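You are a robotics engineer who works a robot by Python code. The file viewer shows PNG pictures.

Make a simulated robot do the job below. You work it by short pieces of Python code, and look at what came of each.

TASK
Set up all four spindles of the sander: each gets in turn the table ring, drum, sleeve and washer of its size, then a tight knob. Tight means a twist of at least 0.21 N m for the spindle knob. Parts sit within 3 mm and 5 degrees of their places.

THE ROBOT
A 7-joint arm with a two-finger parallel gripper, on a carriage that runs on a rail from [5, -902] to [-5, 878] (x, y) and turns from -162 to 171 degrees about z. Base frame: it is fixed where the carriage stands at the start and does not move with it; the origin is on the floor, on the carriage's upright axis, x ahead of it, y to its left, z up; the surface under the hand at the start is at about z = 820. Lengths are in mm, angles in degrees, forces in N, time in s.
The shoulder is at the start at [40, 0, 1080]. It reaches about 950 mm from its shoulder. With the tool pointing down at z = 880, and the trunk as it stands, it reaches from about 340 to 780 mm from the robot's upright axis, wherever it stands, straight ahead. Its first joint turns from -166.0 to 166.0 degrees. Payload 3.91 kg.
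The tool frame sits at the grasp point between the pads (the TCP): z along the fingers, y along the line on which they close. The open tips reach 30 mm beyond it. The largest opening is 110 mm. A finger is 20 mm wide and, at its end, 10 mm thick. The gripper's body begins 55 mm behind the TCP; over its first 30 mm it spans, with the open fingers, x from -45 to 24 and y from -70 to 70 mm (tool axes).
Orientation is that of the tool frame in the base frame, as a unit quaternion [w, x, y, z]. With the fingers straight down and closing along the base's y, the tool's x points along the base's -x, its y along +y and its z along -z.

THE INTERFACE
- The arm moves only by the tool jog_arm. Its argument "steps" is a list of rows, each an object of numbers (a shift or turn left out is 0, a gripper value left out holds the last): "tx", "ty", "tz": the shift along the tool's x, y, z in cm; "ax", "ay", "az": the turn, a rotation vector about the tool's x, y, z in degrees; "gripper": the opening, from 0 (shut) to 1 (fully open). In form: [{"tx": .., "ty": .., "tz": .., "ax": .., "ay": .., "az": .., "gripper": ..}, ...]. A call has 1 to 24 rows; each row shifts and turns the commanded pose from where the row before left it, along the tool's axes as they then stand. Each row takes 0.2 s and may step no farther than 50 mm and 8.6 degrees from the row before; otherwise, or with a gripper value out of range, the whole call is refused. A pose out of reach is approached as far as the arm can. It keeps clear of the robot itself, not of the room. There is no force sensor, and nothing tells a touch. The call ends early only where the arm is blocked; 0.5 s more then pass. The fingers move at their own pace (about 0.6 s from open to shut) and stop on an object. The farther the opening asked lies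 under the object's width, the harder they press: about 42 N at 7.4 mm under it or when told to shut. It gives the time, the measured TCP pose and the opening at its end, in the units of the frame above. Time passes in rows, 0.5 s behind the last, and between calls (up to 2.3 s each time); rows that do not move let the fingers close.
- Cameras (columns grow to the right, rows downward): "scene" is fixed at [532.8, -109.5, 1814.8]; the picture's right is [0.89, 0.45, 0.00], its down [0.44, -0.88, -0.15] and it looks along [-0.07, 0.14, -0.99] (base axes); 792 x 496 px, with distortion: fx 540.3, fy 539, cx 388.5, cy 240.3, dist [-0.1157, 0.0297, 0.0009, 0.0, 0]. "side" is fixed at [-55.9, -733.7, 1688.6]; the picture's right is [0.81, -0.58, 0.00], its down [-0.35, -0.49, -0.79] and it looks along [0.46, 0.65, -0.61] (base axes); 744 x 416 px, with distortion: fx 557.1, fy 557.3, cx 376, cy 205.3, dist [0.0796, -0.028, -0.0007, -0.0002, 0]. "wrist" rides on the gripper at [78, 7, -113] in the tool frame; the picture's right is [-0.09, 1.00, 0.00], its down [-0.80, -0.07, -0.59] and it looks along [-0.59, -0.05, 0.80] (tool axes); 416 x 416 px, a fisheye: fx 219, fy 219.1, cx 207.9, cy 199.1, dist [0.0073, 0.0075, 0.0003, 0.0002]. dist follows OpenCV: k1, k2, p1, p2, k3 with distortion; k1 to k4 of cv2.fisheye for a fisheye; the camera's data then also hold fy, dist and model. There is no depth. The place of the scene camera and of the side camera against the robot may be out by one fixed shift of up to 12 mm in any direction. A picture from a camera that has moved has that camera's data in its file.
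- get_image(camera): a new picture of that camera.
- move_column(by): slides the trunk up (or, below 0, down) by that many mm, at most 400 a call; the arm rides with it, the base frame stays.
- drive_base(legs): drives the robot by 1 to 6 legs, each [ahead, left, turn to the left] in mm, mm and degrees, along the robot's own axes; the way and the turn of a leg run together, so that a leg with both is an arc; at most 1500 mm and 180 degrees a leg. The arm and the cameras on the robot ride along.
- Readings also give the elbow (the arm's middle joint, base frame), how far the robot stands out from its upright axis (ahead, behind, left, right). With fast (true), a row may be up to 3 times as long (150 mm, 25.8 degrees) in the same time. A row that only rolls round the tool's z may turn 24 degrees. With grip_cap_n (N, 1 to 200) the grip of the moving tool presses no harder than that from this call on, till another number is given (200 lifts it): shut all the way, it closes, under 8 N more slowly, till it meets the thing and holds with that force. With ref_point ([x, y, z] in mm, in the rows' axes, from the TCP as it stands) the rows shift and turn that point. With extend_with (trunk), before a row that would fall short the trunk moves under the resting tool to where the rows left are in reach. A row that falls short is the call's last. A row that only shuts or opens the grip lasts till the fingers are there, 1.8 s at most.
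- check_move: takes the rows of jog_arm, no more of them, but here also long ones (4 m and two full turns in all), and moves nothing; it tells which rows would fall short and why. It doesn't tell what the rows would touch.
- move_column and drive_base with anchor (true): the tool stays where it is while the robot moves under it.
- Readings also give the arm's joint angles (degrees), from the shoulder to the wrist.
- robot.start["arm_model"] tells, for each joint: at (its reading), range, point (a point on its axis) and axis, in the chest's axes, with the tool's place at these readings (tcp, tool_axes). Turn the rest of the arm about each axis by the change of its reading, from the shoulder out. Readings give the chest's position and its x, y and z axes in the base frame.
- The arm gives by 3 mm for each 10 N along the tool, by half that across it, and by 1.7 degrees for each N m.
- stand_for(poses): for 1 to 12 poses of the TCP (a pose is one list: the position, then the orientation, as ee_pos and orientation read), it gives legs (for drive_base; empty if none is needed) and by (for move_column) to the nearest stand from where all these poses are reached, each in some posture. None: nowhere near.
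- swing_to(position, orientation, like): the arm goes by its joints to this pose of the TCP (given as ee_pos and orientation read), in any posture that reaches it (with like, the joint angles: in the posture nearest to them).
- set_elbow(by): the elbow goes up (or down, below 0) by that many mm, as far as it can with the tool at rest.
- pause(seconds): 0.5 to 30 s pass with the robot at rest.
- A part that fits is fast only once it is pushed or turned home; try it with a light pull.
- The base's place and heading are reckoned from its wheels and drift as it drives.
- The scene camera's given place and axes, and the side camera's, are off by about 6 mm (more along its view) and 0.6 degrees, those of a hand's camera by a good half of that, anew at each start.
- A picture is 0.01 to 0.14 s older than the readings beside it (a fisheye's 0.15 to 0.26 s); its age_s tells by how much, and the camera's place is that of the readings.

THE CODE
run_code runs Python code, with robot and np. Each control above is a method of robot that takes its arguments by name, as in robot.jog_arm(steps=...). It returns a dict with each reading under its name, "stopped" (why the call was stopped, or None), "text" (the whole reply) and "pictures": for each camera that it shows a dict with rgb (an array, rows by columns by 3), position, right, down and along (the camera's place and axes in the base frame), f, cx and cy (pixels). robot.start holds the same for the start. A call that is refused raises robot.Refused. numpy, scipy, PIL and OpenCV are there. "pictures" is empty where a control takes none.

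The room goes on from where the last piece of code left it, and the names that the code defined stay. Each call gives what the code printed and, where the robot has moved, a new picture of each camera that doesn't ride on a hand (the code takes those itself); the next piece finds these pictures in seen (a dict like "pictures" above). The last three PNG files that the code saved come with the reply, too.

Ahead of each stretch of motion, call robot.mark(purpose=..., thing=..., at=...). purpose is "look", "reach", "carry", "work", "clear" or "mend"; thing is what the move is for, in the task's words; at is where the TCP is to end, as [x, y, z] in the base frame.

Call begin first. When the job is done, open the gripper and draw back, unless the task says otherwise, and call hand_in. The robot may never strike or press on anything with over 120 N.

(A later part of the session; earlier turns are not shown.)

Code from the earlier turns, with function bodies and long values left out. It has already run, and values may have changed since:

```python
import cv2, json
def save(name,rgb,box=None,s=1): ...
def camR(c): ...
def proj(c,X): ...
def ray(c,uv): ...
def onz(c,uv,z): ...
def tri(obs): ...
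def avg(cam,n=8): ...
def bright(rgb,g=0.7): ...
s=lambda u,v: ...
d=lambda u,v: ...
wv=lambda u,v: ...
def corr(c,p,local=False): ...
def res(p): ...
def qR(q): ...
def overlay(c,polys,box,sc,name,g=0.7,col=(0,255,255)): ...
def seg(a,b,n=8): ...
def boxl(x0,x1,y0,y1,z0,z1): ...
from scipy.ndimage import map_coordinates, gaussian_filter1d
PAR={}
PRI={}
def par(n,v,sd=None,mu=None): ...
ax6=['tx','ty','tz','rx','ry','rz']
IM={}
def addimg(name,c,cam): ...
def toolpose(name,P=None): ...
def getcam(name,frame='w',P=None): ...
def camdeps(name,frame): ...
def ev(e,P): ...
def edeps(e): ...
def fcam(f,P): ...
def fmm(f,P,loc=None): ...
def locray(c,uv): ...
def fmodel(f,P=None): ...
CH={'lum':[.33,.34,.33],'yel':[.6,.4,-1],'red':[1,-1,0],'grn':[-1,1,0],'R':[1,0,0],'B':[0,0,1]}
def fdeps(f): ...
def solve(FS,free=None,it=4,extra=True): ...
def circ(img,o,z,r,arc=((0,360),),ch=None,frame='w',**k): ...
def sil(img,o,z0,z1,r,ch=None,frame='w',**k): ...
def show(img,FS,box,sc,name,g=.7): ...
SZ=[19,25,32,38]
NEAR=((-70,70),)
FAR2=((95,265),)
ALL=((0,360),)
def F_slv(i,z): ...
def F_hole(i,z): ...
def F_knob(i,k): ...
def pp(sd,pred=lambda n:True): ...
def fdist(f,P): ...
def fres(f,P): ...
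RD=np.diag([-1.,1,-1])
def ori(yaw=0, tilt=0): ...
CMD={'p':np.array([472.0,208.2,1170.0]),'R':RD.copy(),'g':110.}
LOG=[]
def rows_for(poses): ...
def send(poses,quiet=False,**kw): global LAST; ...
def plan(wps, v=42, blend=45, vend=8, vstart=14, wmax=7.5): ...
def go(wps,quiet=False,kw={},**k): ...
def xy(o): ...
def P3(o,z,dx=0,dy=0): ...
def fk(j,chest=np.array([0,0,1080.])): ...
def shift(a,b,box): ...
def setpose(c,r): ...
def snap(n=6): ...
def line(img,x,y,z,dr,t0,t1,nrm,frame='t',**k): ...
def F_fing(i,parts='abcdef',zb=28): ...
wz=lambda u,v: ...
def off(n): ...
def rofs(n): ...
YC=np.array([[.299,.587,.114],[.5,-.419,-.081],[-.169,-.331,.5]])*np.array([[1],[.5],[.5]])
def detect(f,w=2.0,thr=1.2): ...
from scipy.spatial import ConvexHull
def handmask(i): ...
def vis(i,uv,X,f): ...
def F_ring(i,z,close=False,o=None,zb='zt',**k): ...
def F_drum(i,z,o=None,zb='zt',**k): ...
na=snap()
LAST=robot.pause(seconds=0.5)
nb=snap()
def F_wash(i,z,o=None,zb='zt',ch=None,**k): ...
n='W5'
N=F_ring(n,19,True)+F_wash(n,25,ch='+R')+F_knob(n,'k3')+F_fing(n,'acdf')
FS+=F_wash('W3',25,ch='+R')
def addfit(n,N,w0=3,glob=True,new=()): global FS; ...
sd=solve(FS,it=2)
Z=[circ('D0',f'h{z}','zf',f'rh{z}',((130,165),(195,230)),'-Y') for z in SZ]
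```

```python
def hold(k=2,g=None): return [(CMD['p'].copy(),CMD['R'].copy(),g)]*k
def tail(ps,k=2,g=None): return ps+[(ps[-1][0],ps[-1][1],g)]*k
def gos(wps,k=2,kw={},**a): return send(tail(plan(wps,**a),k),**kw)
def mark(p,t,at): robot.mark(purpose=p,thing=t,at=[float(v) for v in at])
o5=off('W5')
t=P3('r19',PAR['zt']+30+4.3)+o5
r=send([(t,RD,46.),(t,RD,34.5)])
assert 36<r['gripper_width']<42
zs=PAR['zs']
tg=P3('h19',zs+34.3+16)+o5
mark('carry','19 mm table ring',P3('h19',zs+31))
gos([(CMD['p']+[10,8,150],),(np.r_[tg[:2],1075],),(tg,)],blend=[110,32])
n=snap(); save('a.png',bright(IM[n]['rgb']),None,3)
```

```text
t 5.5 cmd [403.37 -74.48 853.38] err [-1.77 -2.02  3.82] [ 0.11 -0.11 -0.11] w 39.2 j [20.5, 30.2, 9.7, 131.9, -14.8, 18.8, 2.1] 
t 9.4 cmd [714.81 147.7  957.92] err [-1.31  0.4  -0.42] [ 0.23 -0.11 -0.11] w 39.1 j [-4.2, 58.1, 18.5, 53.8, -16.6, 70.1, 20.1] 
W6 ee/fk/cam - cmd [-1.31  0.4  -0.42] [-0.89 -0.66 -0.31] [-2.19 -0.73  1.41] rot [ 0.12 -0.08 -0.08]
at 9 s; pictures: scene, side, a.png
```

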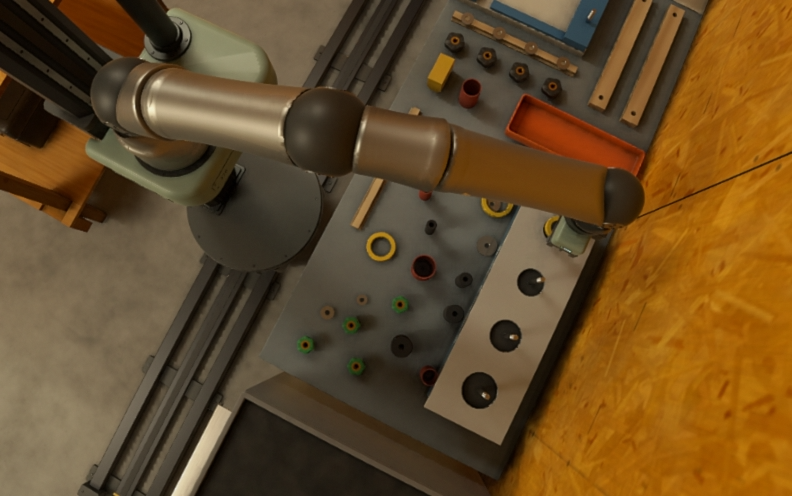

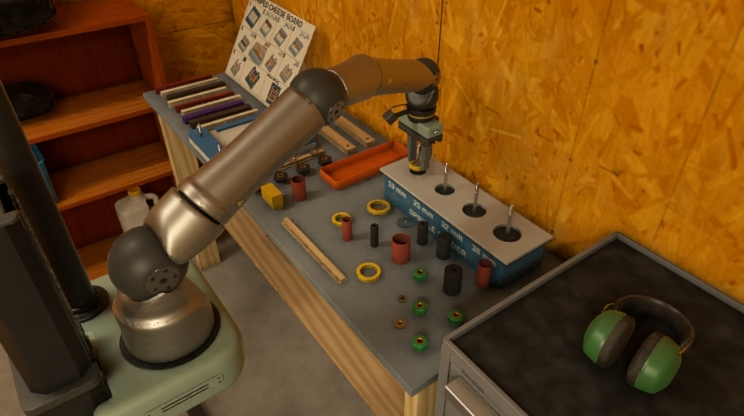

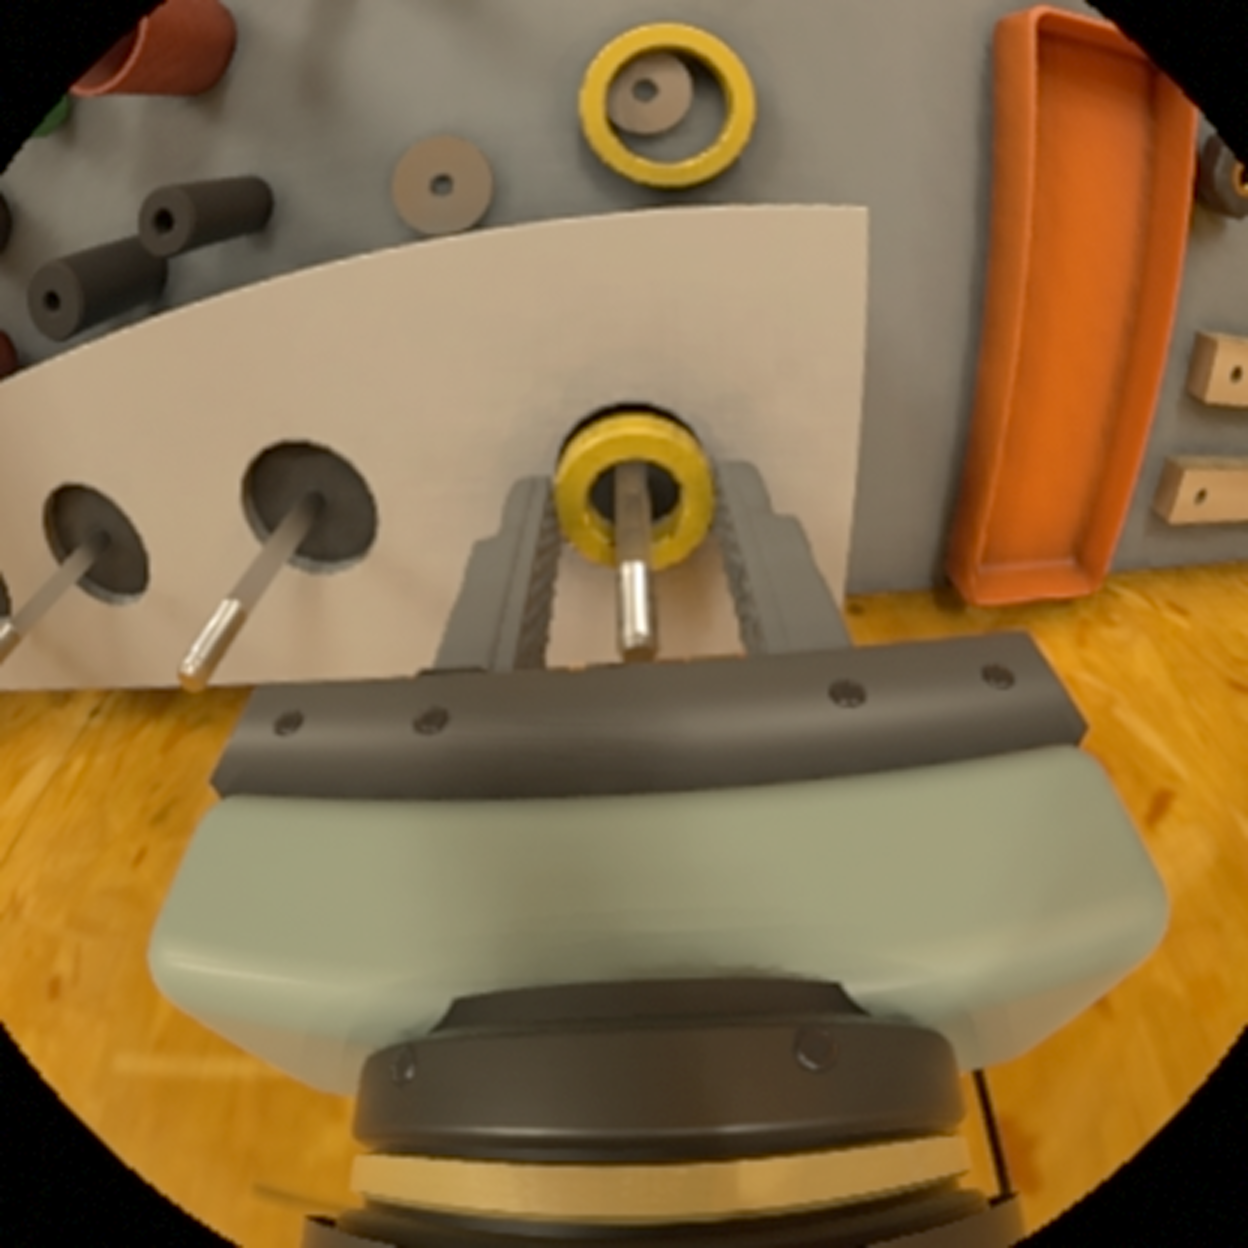

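```python
print(LOG[-2][2]['text'])
def nospin(i,z,px=3):
    def m(uv,X):
        c=getcam(i); A=proj(c,seg(P3(f'h{z}',PAR['zf']),P3(f'h{z}',PAR['ztip']),60))
        D=np.linalg.norm(P3(f'h{z}',PAR['zs'])-c['position'])
        return np.linalg.norm(uv[:,None]-A[None],axis=2).min(1)>px+4.5*c['f']/D
    return m
PAR['ztip']=PAR['zs']+75; PRI['ztip']=(PAR['ztip'],10); PRI['zf']=(PAR['zs']-6,10)
def F_hole2(i,z): return [circ(i,f'h{z}','zs',f'rh{z}',((-85,85),),'-Y'),circ(i,f'h{z}','zs',f'rh{z}',((110,250),),None,mask=nospin(i,z),sd=.5)]
def F_spin(i,z,z0=8,z1=48): return [sil(i,f'h{z}',('zs',z0),('zs',z1),'rsp','-Y')]
n='W6'
N=[circ(n,'h19','zs','rh19',((-50,50),),'-Y')]+F_hole2(n,25)+F_hole2(n,32)[:1]+F_spin(n,25,25,48)+F_spin(n,19,40,48)+F_wash(n,38,sd=.4)
N+=[circ(n,'d25',('zt','hd'),'rb',ALL,'-Y',sd=.4),circ(n,'d32',('zt','hd'),'rb',ALL,'-Y',sd=.4),sil(n,'d25',('zt',5),('zt',50),'rd25','-Y',sides=(-1,))]
par('sd.x',645-2);par('sd.y',213);par('sd.y2',-220)
N+=[dict(line(n,'sd.x',0,'zs',[0,1,0],-20,205,[-1,0,0],frame='w',n=30),o='sd',ch='+Y'),dict(line(n,650,'sd.y','zs',[1,0,0],0,120,[0,1,0],frame='w',n=20),o='sd',ch='+Y')]
for f in N: detect(f,3)
show(n,N,(0,0,310,240),4,'a.png');
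```

```text
t: 5.5
ee_pos: [401.6, -76.5, 857.2]
orientation: [0.001, 0.001, 1.0, 0.001]
gripper_width: 39.2
joint angles: [20.5, 30.2, 9.7, 131.9, -14.8, 18.8, 2.1]
elbow: [249.9, -71.3, 1389.8]
joints allow a turn about the tool's z of: [250.0, -220.0]
trunk travel left (down, up): [-525.0, 65.0]
robot x, y, heading: [-4.1, 1.2, -0.1]
stands out: [448.0, 209.0, 1088.0, 1113.0]
chest position: [0.2, 0.6, 1081.0]
chest axes: [[1.0, 0.0, 0.0001], [0.0, 1.0, 0.0], [-0.0001, 0.0, 1.0]]
at 9 s; pictures: a.png
```

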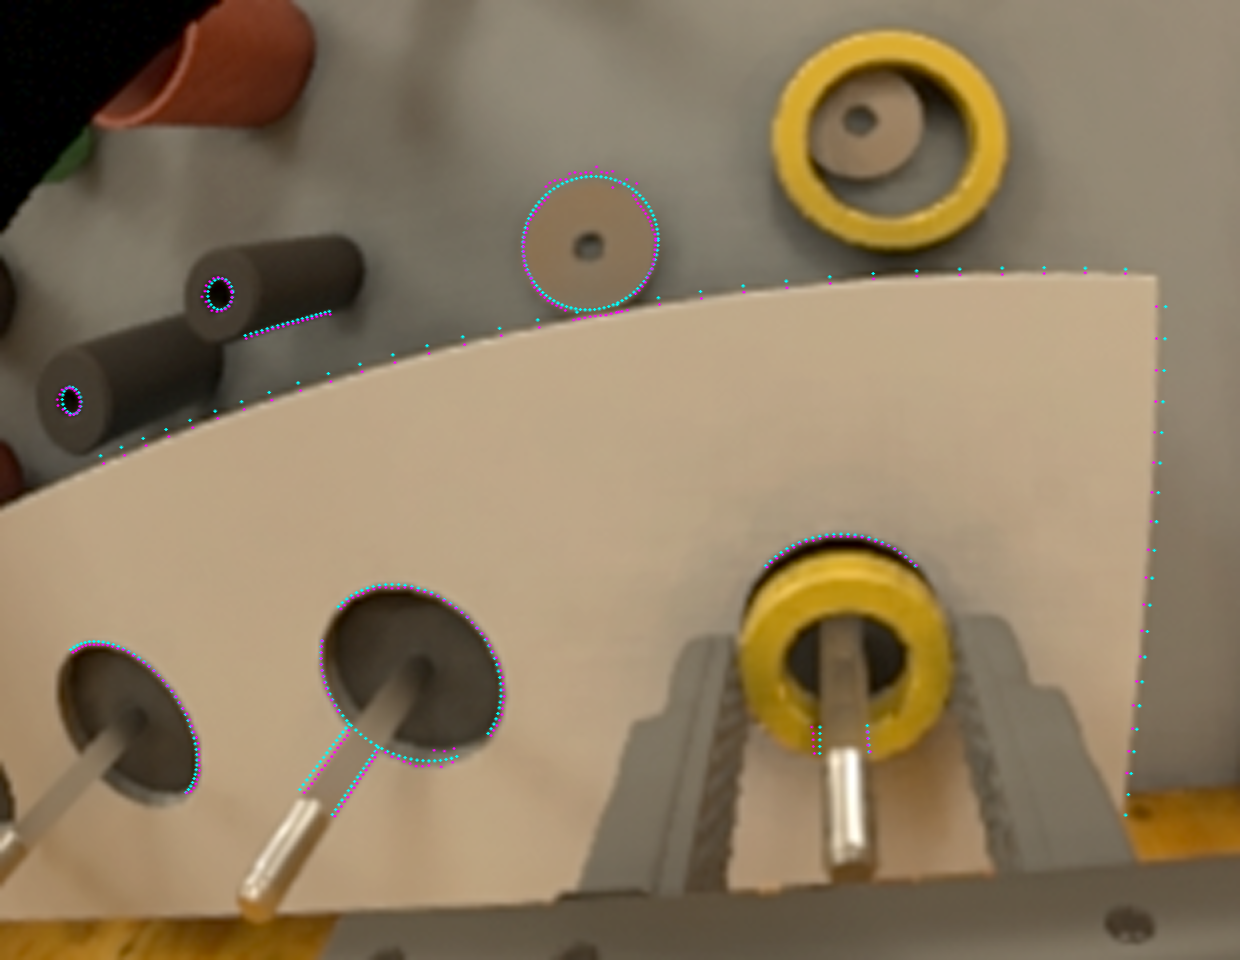

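```python
N[1]['arc']=((-85,85),); N[2]['arc']=((100,125),)
N=[f for f in N if not(f['kind']=='sil' and f['o']=='h19')]
par('sd.a',0,1.)
e=N[-2]; 
def edge_pts(i,x_or_y):
    pass
N=N[:-2]
for f in N:
    if f['o']=='w38': f['arc']=((50,300),); f['mask']=lambda uv,X: uv[:,1]<73
sd=addfit(n,N,2)
pp(sd,lambda k:k[:3] in('wri','zt','zs','W6.','W5.','hr','rh1','rh2','rsp','h19','h25','h32','h38','hd','hw'))
def held(name,zb,x=0,y=0):
    par(name+'.x',x,3);par(name+'.y',y,.6);par(name+'.z',zb,3);par(name+'.a',0,1.);par(name+'.b',0,3.)
    return dict(o=name,zb=name+'.z',frame='t',tilt=(name+'.a',name+'.b',-28.))
def fitheld(H,name,ws=(3,2,1.3)):
    for w_ in ws:
        for f in H: detect(f,w_)
        sd=solve(H,lambda k:k.startswith(name+'.'),it=3,extra=False)
    pp(sd)
hk_=held('Hr19',-36)
H=F_ring(n,19,True,**hk_)
for f in H: f['mask']=lambda uv,X:(np.abs(uv[:,0]-211)>8)|(uv[:,1]<157)
H[2]['ch']='-Y';H[2]['ch']='+Y'; H[0]['ch']=None
fitheld(H,'Hr19')
def intool(n,X):
    p,R=toolpose(n); return np.diag([-1.,1,-1])@R.T@(np.array(X)-p)
print('hole in hand',intool(n,P3('h19',PAR['zs'])),off(n),rofs(n))
show(n,N+H,(160,120,265,230),10,'a.png');
```

```text
W5.rx=0.00(0.10), W5.ry=0.01(0.12), W5.rz=-0.01(0.09), W5.tx=-0.24(0.52), W5.ty=-0.08(0.52), W5.tz=-0.15(0.53), W6.rx=0.06(0.10), W6.ry=-0.04(0.10), W6.rz=-0.05(0.08), W6.tx=-0.19(0.55), W6.ty=-0.14(0.50), W6.tz=-0.13(0.50), h19.x=714.01(0.69), h19.y=146.71(0.50), h25.x=714.77(0.67), h25.y=46.83(0.50), h32.x=715.16(0.70), h32.y=-53.20(0.59), h38.x=715.67(0.76), h38.y=-153.28(0.69), hd=57.26(0.24), hr=8.70(0.25), hw=2.81(0.30), rh19=20.29(0.14), rh25=23.49(0.10), rsp=3.73(0.08), wrist.rx=-0.09(0.11), wrist.ry=-0.31(0.08), wrist.rz=-0.08(0.04), wrist.tx=-3.54(0.25), wrist.ty=1.99(0.32), wrist.tz=-2.45(0.34), zs=908.00(0.70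), zt=819.59(0.79)
Hr19.a=-0.30(0.53), Hr19.b=1.26(0.64), Hr19.x=-1.18(0.26), Hr19.y=-0.07(0.08), Hr19.z=-35.51(0.54)
hole in hand [  0.5   -0.82 -49.6 ] [1.39 0.33 0.32] [ 0.17 -0.12 -0.13]
at 9 s; pictures: a.png
```

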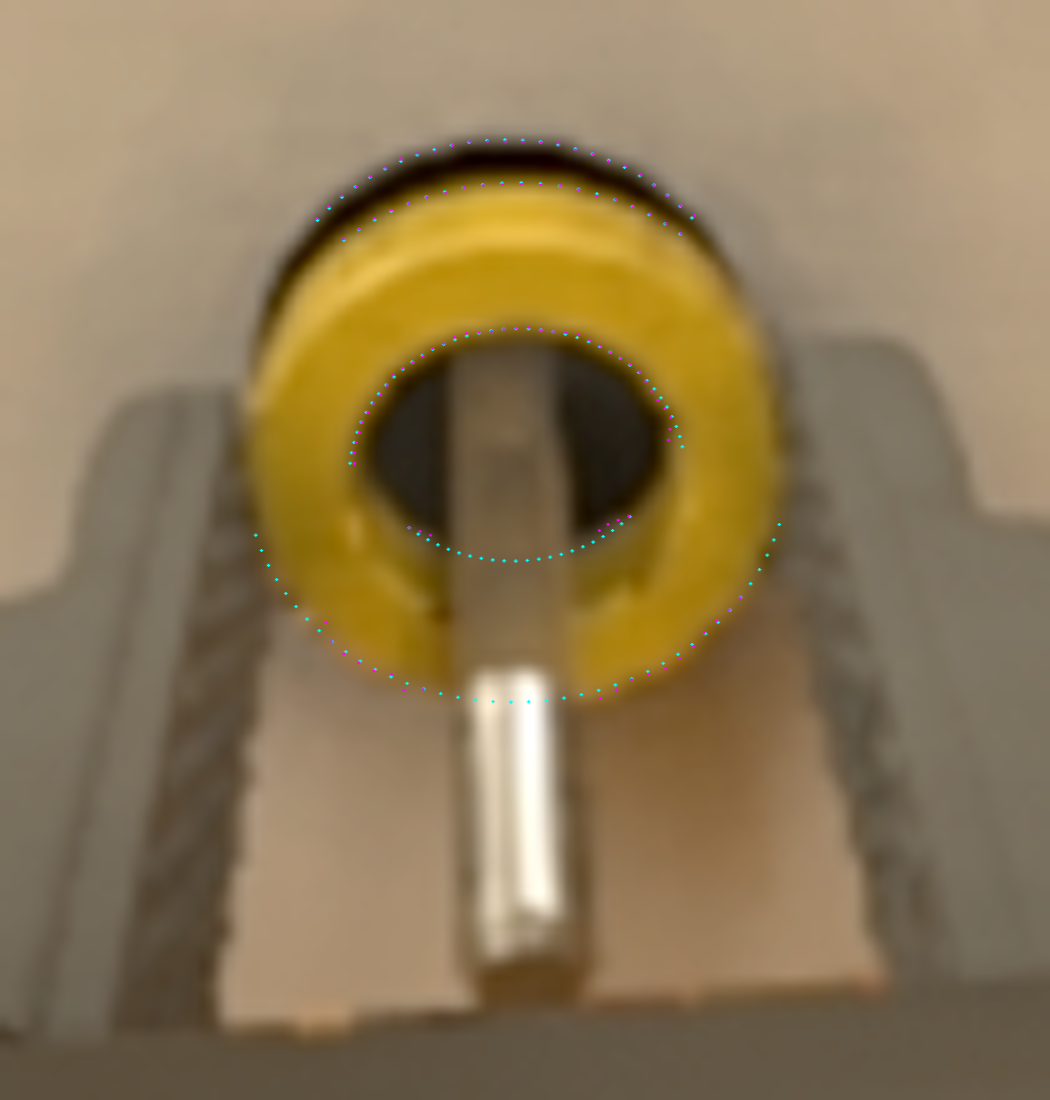

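```python
gos([(CMD['p']+[1.7,-.75,-12.1],)],v=8,vend=3)
n=snap()
N=F_hole2(n,25)[:1]+F_hole2(n,32)[:1]+F_spin(n,25,25,48)+[circ(n,'d25',('zt','hd'),'rb',ALL,'-Y',sd=.4),circ(n,'d32',('zt','hd'),'rb',ALL,'-Y',sd=.4),circ(n,'w38',('zt','hw'),'rw38',((50,300),),None,sd=.4,mask=lambda uv,X:uv[:,1]<68)]
sd=addfit(n,N,2.5)
H2=F_ring(n,19,True,**hk_)
for f in H2: f['mask']=lambda uv,X:(np.abs(uv[:,0]-211)>8)|(uv[:,1]<157)
H2[0]['ch']=None
fitheld(H+H2,'Hr19',(1.5,1.2))
print('hole in hand',intool(n,P3('h19',PAR['zs'])),off(n),rofs(n))
show(n,N+H2+[circ(n,'h19','zs','rh19')],(160,120,265,230),10,'a.png');show(n,N,(0,0,310,240),4,'b.png');
```

```text
t 10.3 cmd [716.51 146.95 945.82] err [ 0.39 -0.05 -0.02] [ 0.11 -0.11 -0.11] w 39.1 j [-4.3, 59.3, 18.3, 53.2, -16.6, 69.5, 20.0] 
W7 ee/fk/cam - cmd [ 0.39 -0.05 -0.02] [-0.01 -0.02  0.71] [-1.41 -0.47  0.73] rot [ 0.13 -0.04 -0.11]
Hr19.a=-0.24(0.40), Hr19.b=0.78(0.45), Hr19.x=-1.08(0.18), Hr19.y=-0.04(0.06), Hr19.z=-35.56(0.38)
hole in hand [ -1.99  -0.02 -37.6 ] [0.32 0.28 0.13] [ 0.19 -0.08 -0.1 ]
at 10 s; pictures: scene, side, a.png, b.png
```

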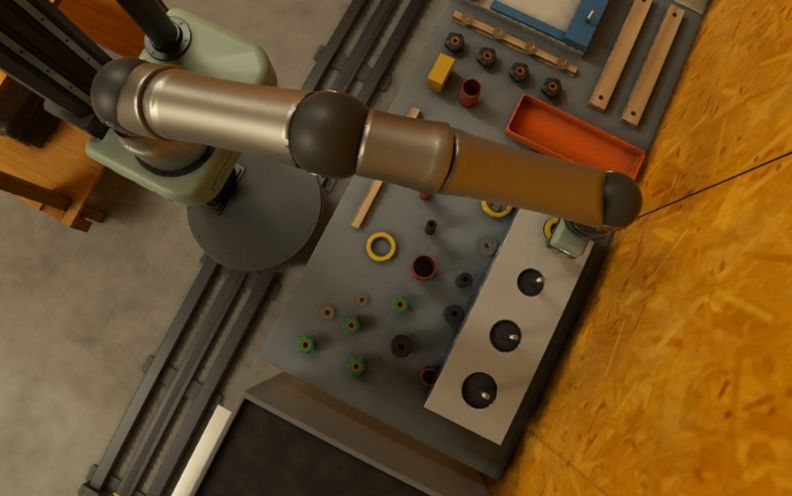

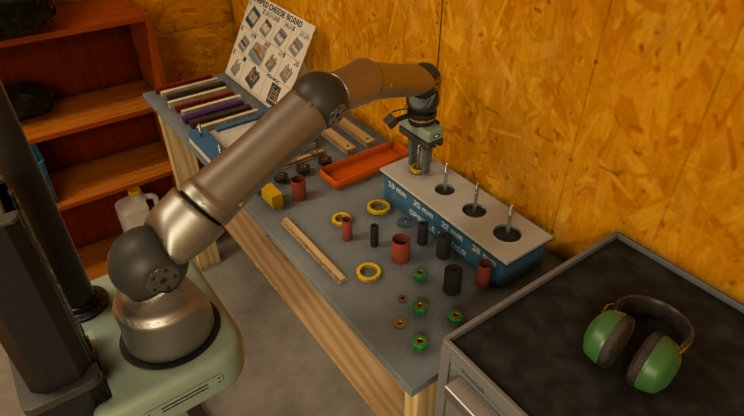

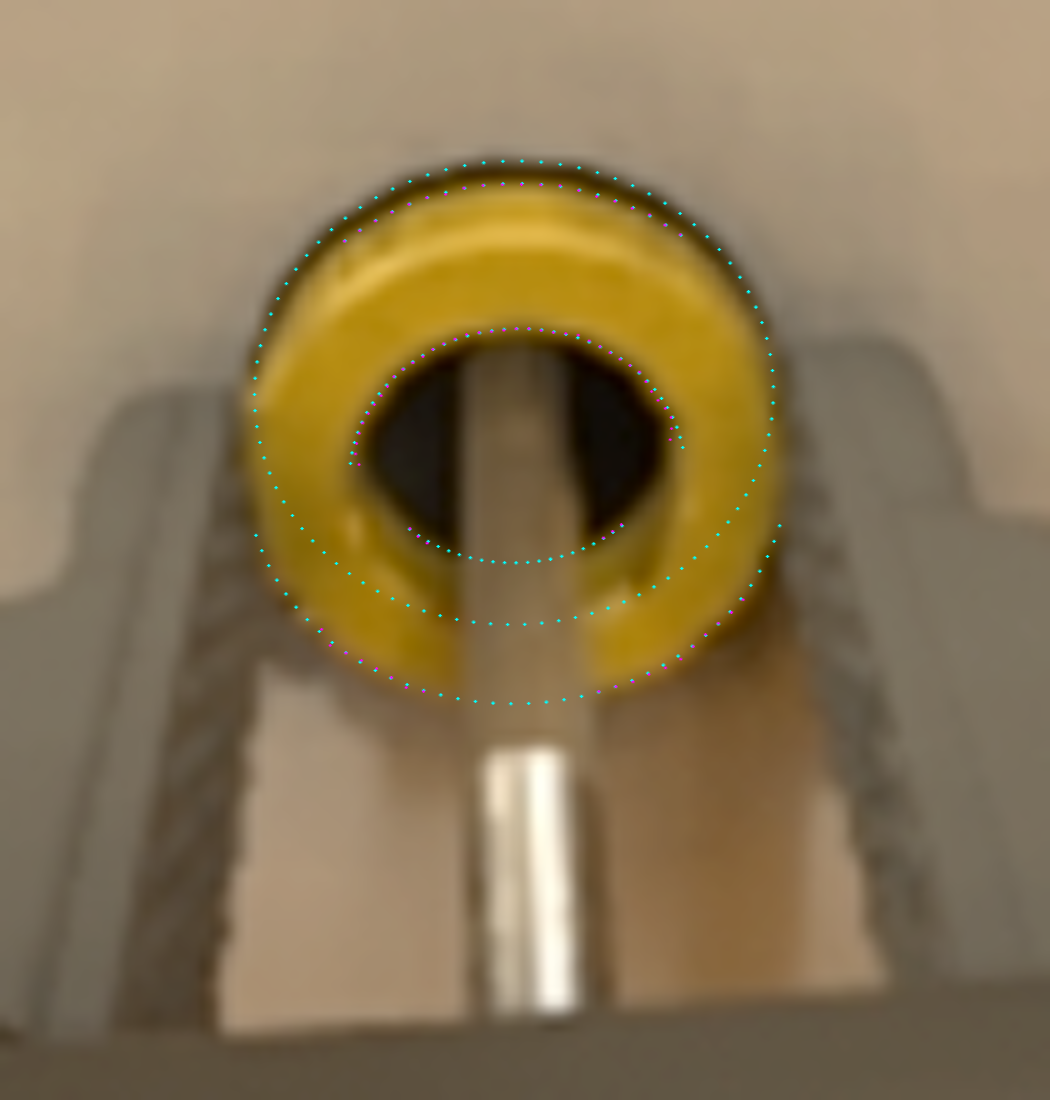

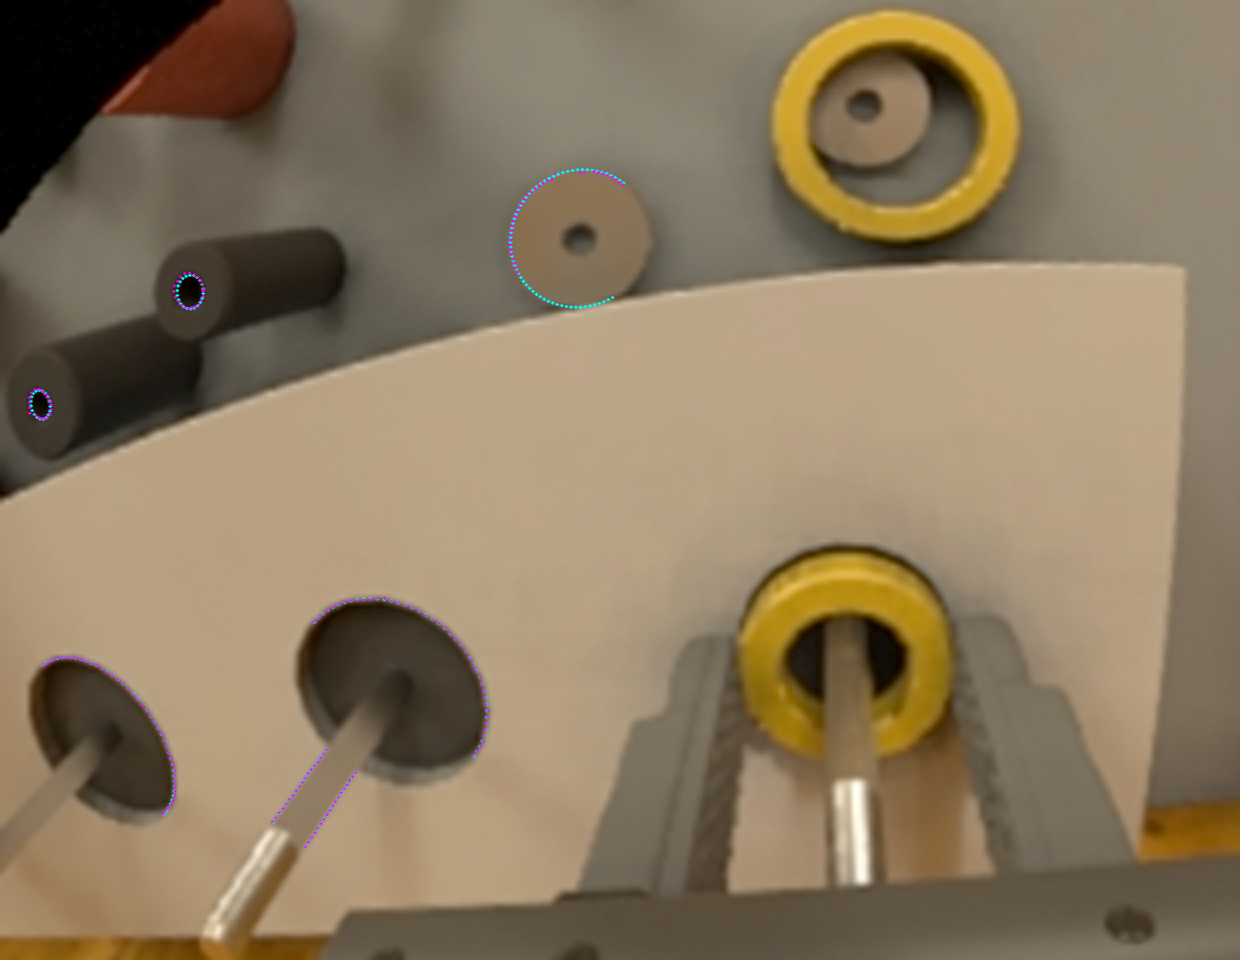

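```python
p=CMD['p'].copy()
send(tail([(p+[-.6,0,-1],RD,None),(p+[-.6,0,-3.5],RD,None),(p+[-.6,0,-7],RD,None)],2))
n=snap()
def F_land19(n): return F_hole2(n,25)[:1]+F_hole2(n,32)[:1]+F_spin(n,25,25,48)+[circ(n,'d25',('zt','hd'),'rb',ALL,'-Y',sd=.4),circ(n,'d32',('zt','hd'),'rb',ALL,'-Y',sd=.4),circ(n,'w38',('zt','hw'),'rw38',((50,300),),None,sd=.4,mask=lambda uv,X:uv[:,1]<66)]
N=F_land19(n)
sd=addfit(n,N,2.5)
print('hole in hand',intool(n,P3('h19',PAR['zs'])),off(n),rofs(n))
H3=[dict(f,img=n) for f in H2]
show(n,N+[dict(f,uv=np.zeros((0,2))) for f in H3]+[circ(n,'h19','zs','rh19')],(160,120,265,230),10,'a.png');
```

```text
t 11.4 cmd [715.91 146.95 938.82] err [-0.91 -0.05  1.28] [-0.11  0.   -0.11] w 39.1 j [-4.3, 59.5, 18.2, 53.8, -16.7, 68.7, 20.1] 
W8 ee/fk/cam - cmd [-0.91 -0.05  1.28] [-0.16  0.01  1.66] [-2.06  0.73  2.19] rot [ 0.03  0.   -0.09]
hole in hand [ -1.13   0.39 -31.85] [ 0.62  0.46 -1.21] [ 0.07 -0.1  -0.1 ]
at 11 s; pictures: scene, side, a.png
```

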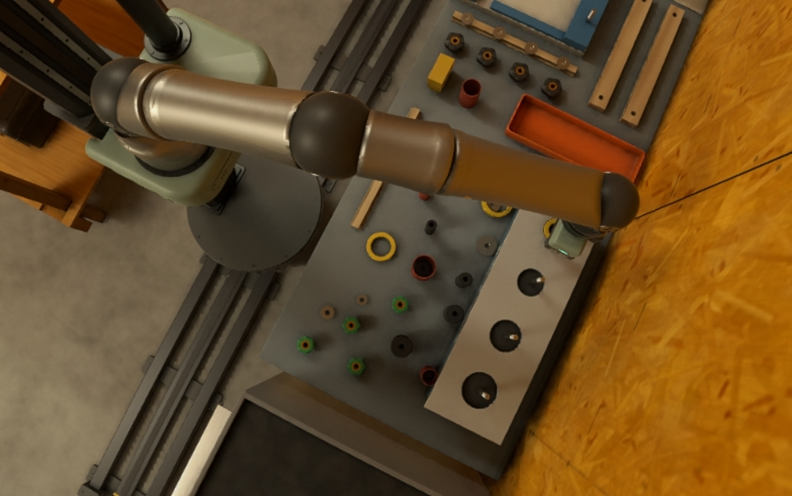

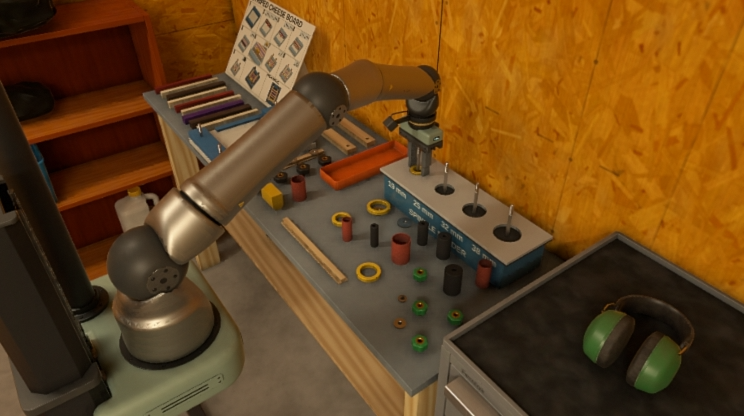

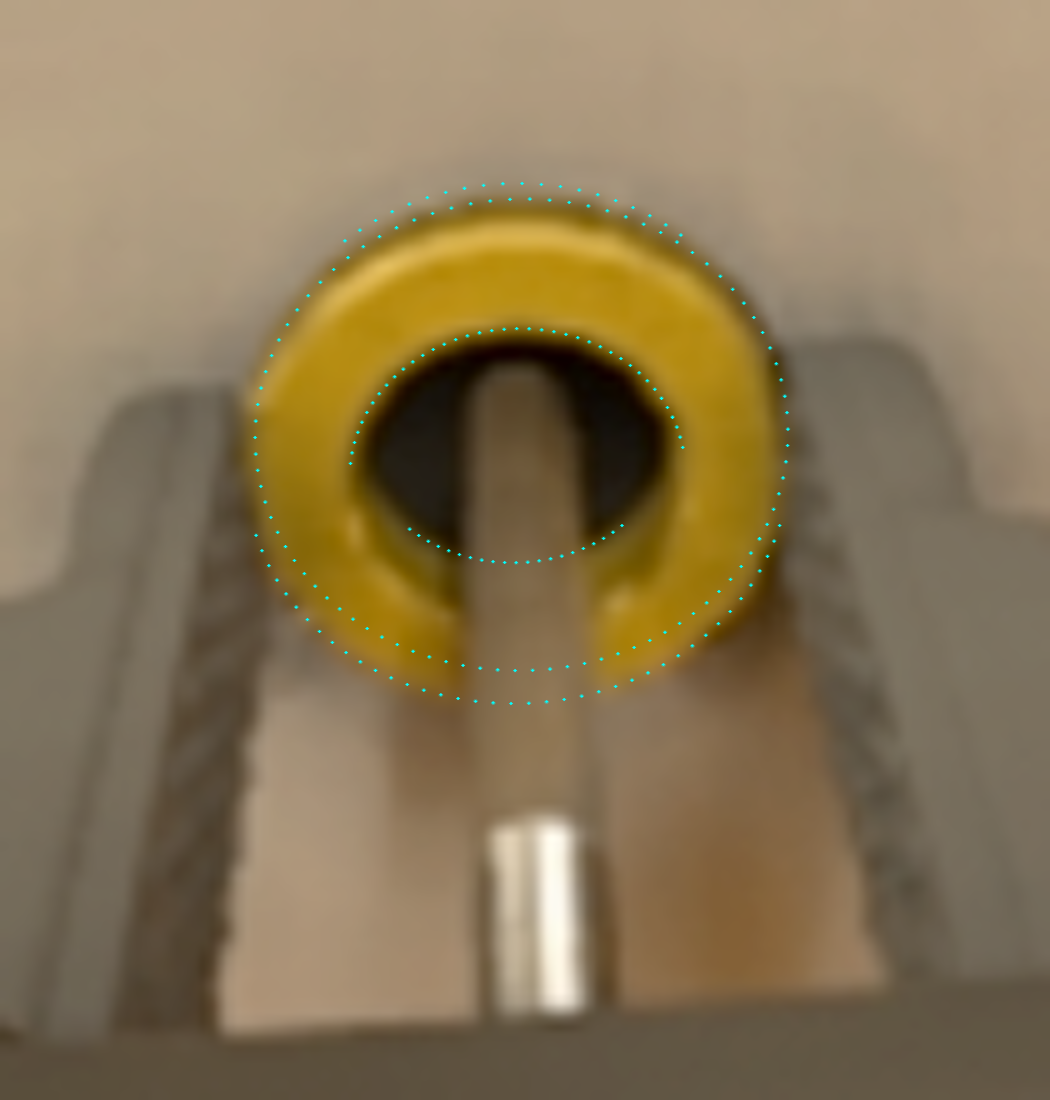

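```python
mark('clear','19 mm table ring',CMD['p']+[0,0,100])
p=CMD['p'].copy()
send([(p,RD,46.),(p+[0,0,1],RD,48.),(p+[0,0,8],RD,48.),(p+[0,0,15],RD,48.)]+[(p+[0,0,15],RD,None)]*1)
n=snap()
N=F_land19(n)
sd=addfit(n,N,2.5)
def seated(n,z):
    o=f'R{z}'; par(o+'.x',PAR[f'h{z}.x'],1);par(o+'.y',PAR[f'h{z}.y'],1);par(o+'.z',PAR['zs']-6,3);par(o+'.a',0,3);par(o+'.b',0,3)
    H=F_ring(n,z,False,o=o,zb=o+'.z',tilt=(o+'.a',o+'.b',PAR['zs']),mask=nospin(n,z))
    H[0]['ch']=None
    H.append(circ(n,o,o+'.z',f'ri{z}',((110,250),),'-Y',tilt=(o+'.a',o+'.b',PAR['zs']),mask=nospin(n,z)))
    fitheld(H,o); print('rel. to hole',xy(o)-xy(f'h{z}'),PAR[o+'.z']-PAR['zs']); return H
H=seated(n,19)
print('hole in hand',intool(n,P3('h19',PAR['zs'])),off(n),rofs(n))
show(n,N+H+[circ(n,'h19','zs','rh19')],(160,120,265,230),10,'a.png');save('b.png',bright(IM[n]['rgb']),(160,120,265,230),10)
```

```text
t 12.8 cmd [715.91 146.95 953.82] err [ 0.49 -1.45  0.08] [-0.11  0.   -0.11] w 48.1 j [-4.3, 58.6, 18.2, 53.1, -16.5, 70.3, 19.9] 
W9 ee/fk/cam - cmd [ 0.49 -1.45  0.08] [ 0.03 -1.4   1.53] [-1.74 -1.39  0.95] rot [-0.05  0.02 -0.14]
R19.a=-0.09(0.54), R19.b=-0.24(0.79), R19.x=715.23(0.41), R19.y=146.53(0.07), R19.z=902.80(0.81)
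rel. to hole [ 0.88 -0.31] -5.928208571943742
hole in hand [ -1.13   1.05 -43.49] [0.49 1.21 1.61] [ 0.06 -0.08 -0.13]
at 13 s; pictures: scene, side, a.png, b.png
```

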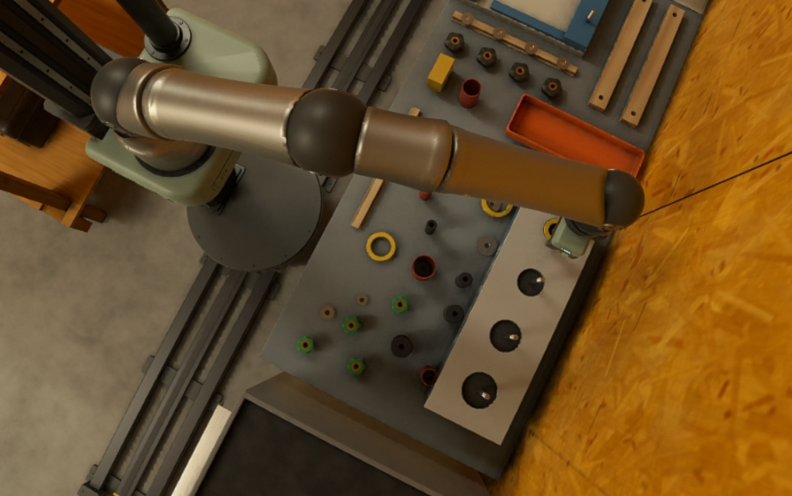

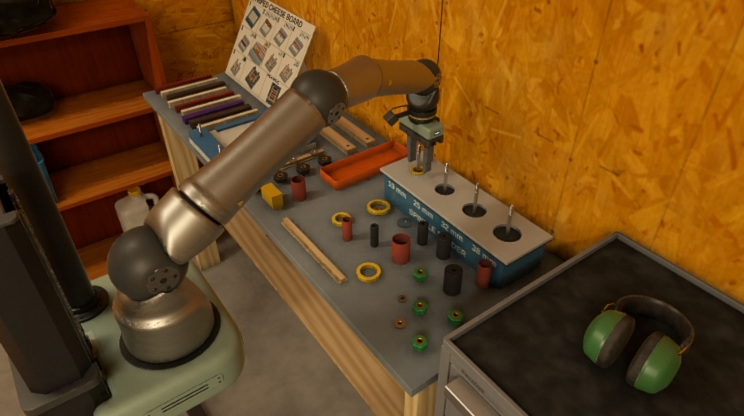

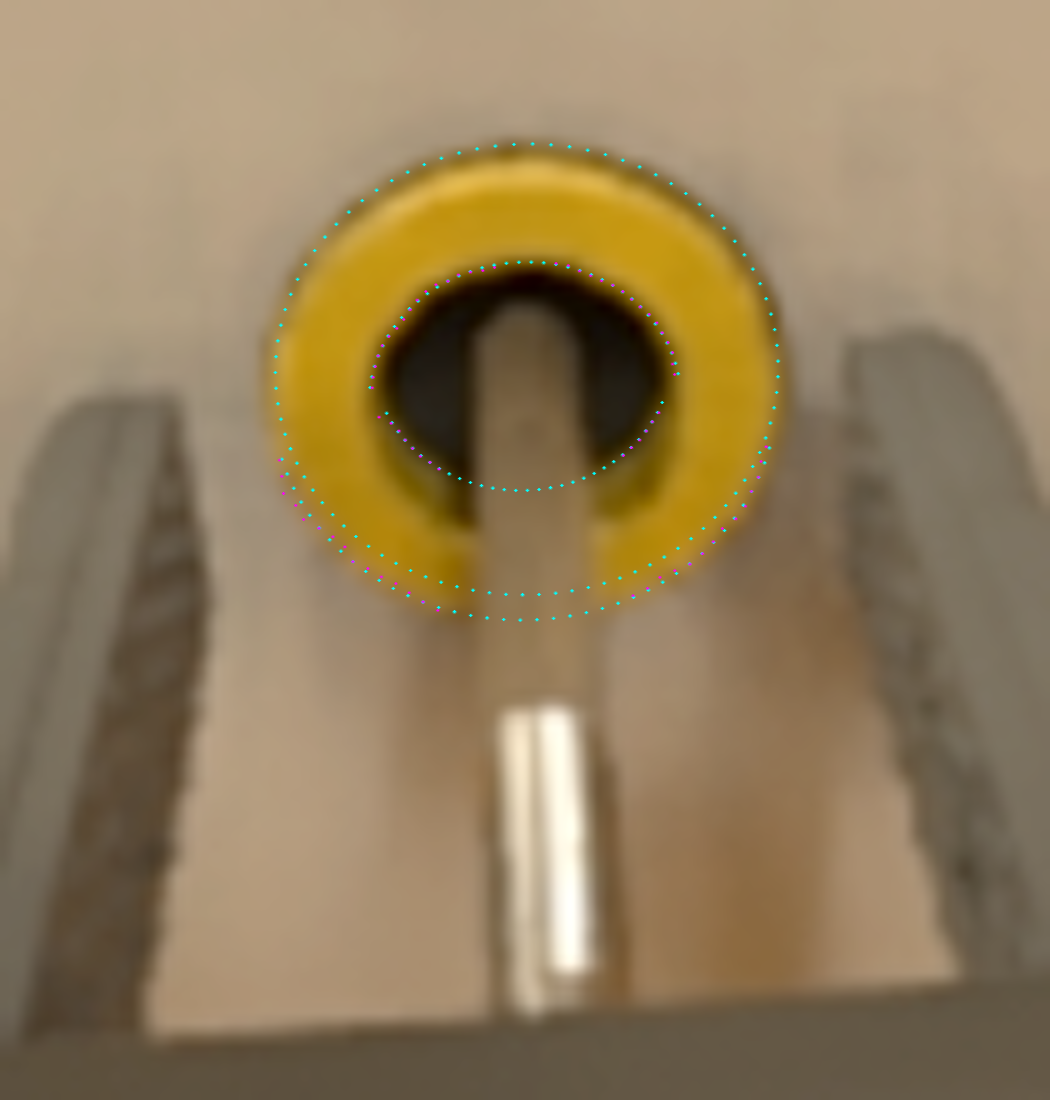

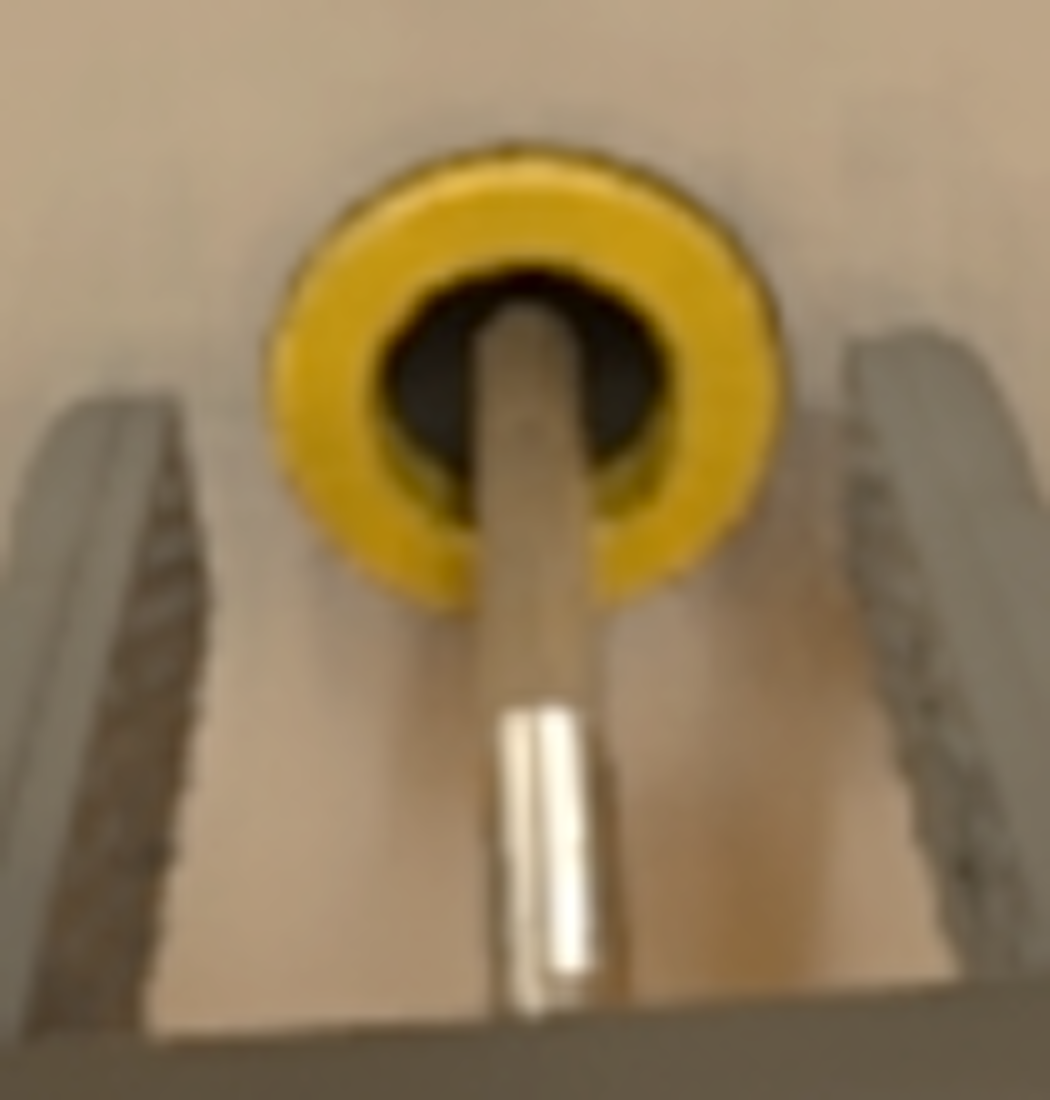

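```python
for k,a in enumerate(ax6): PRI['W9.'+a]=(0,2.5 if k<3 else .25)
OFF=np.array([.8,.6,0.])
def close(w,k=3):
    return hold(1,w)+hold(k-1)
t=P3('d19',PAR['zt']+57.5-24+30)+OFF
mark('reach','19 mm drum',t)
ps=plan([(CMD['p']+[-25,0,40],None,46),(np.r_[t[:2],975],None,38),(t,None,36)],blend=[30,55],vend=6)
ps=tail(ps,1); ps=tail(ps,1,14.); ps=tail(ps,2)
send(ps)
n=snap()
def FD(n,z,**k):
    L=F_drum(n,z,**k); return L
hd_=held('Hd19',-(57.3-24+30))
H=FD(n,19,**hd_)
fitheld(H,'Hd19')
N=F_slv(n,19)+F_slv(n,38)+F_ring(n,32,True)+F_ring(n,25,True)
for f in N:
    if f['o'][0]=='s': f['ch']=None; f['sd']=.5
sd=addfit(n,N,2.5)
print('bench in hand',intool(n,P3('d19',PAR['zt'])),off(n),rofs(n))
show(n,N+H,(160,110,265,230),9,'a.png');show(n,N,(0,0,416,300),3,'b.png');
```

```text
t 16.1 cmd [521.63  65.04 883.94] err [ 1.17 -0.74 -0.94] [ 0.    0.   -0.11] w 17.9 j [5.7, 37.1, 16.9, 109.8, -17.5, 35.7, 22.5] 
W10 ee/fk/cam - cmd [ 1.17 -0.74 -0.94] [1.09 0.35 0.3 ] [-0.45 -0.12  0.75] rot [-0.05  0.14 -0.13]
Hd19.a=-0.16(0.15), Hd19.b=-0.76(0.34), Hd19.x=-2.38(0.48), Hd19.y=-0.04(0.07), Hd19.z=-62.63(0.86)
bench in hand [ -1.14  -0.78 -65.  ] [-0.55 -0.22 -0.68] [-0.09  0.21 -0.11]
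at 16 s; pictures: scene, side, a.png, b.png
```

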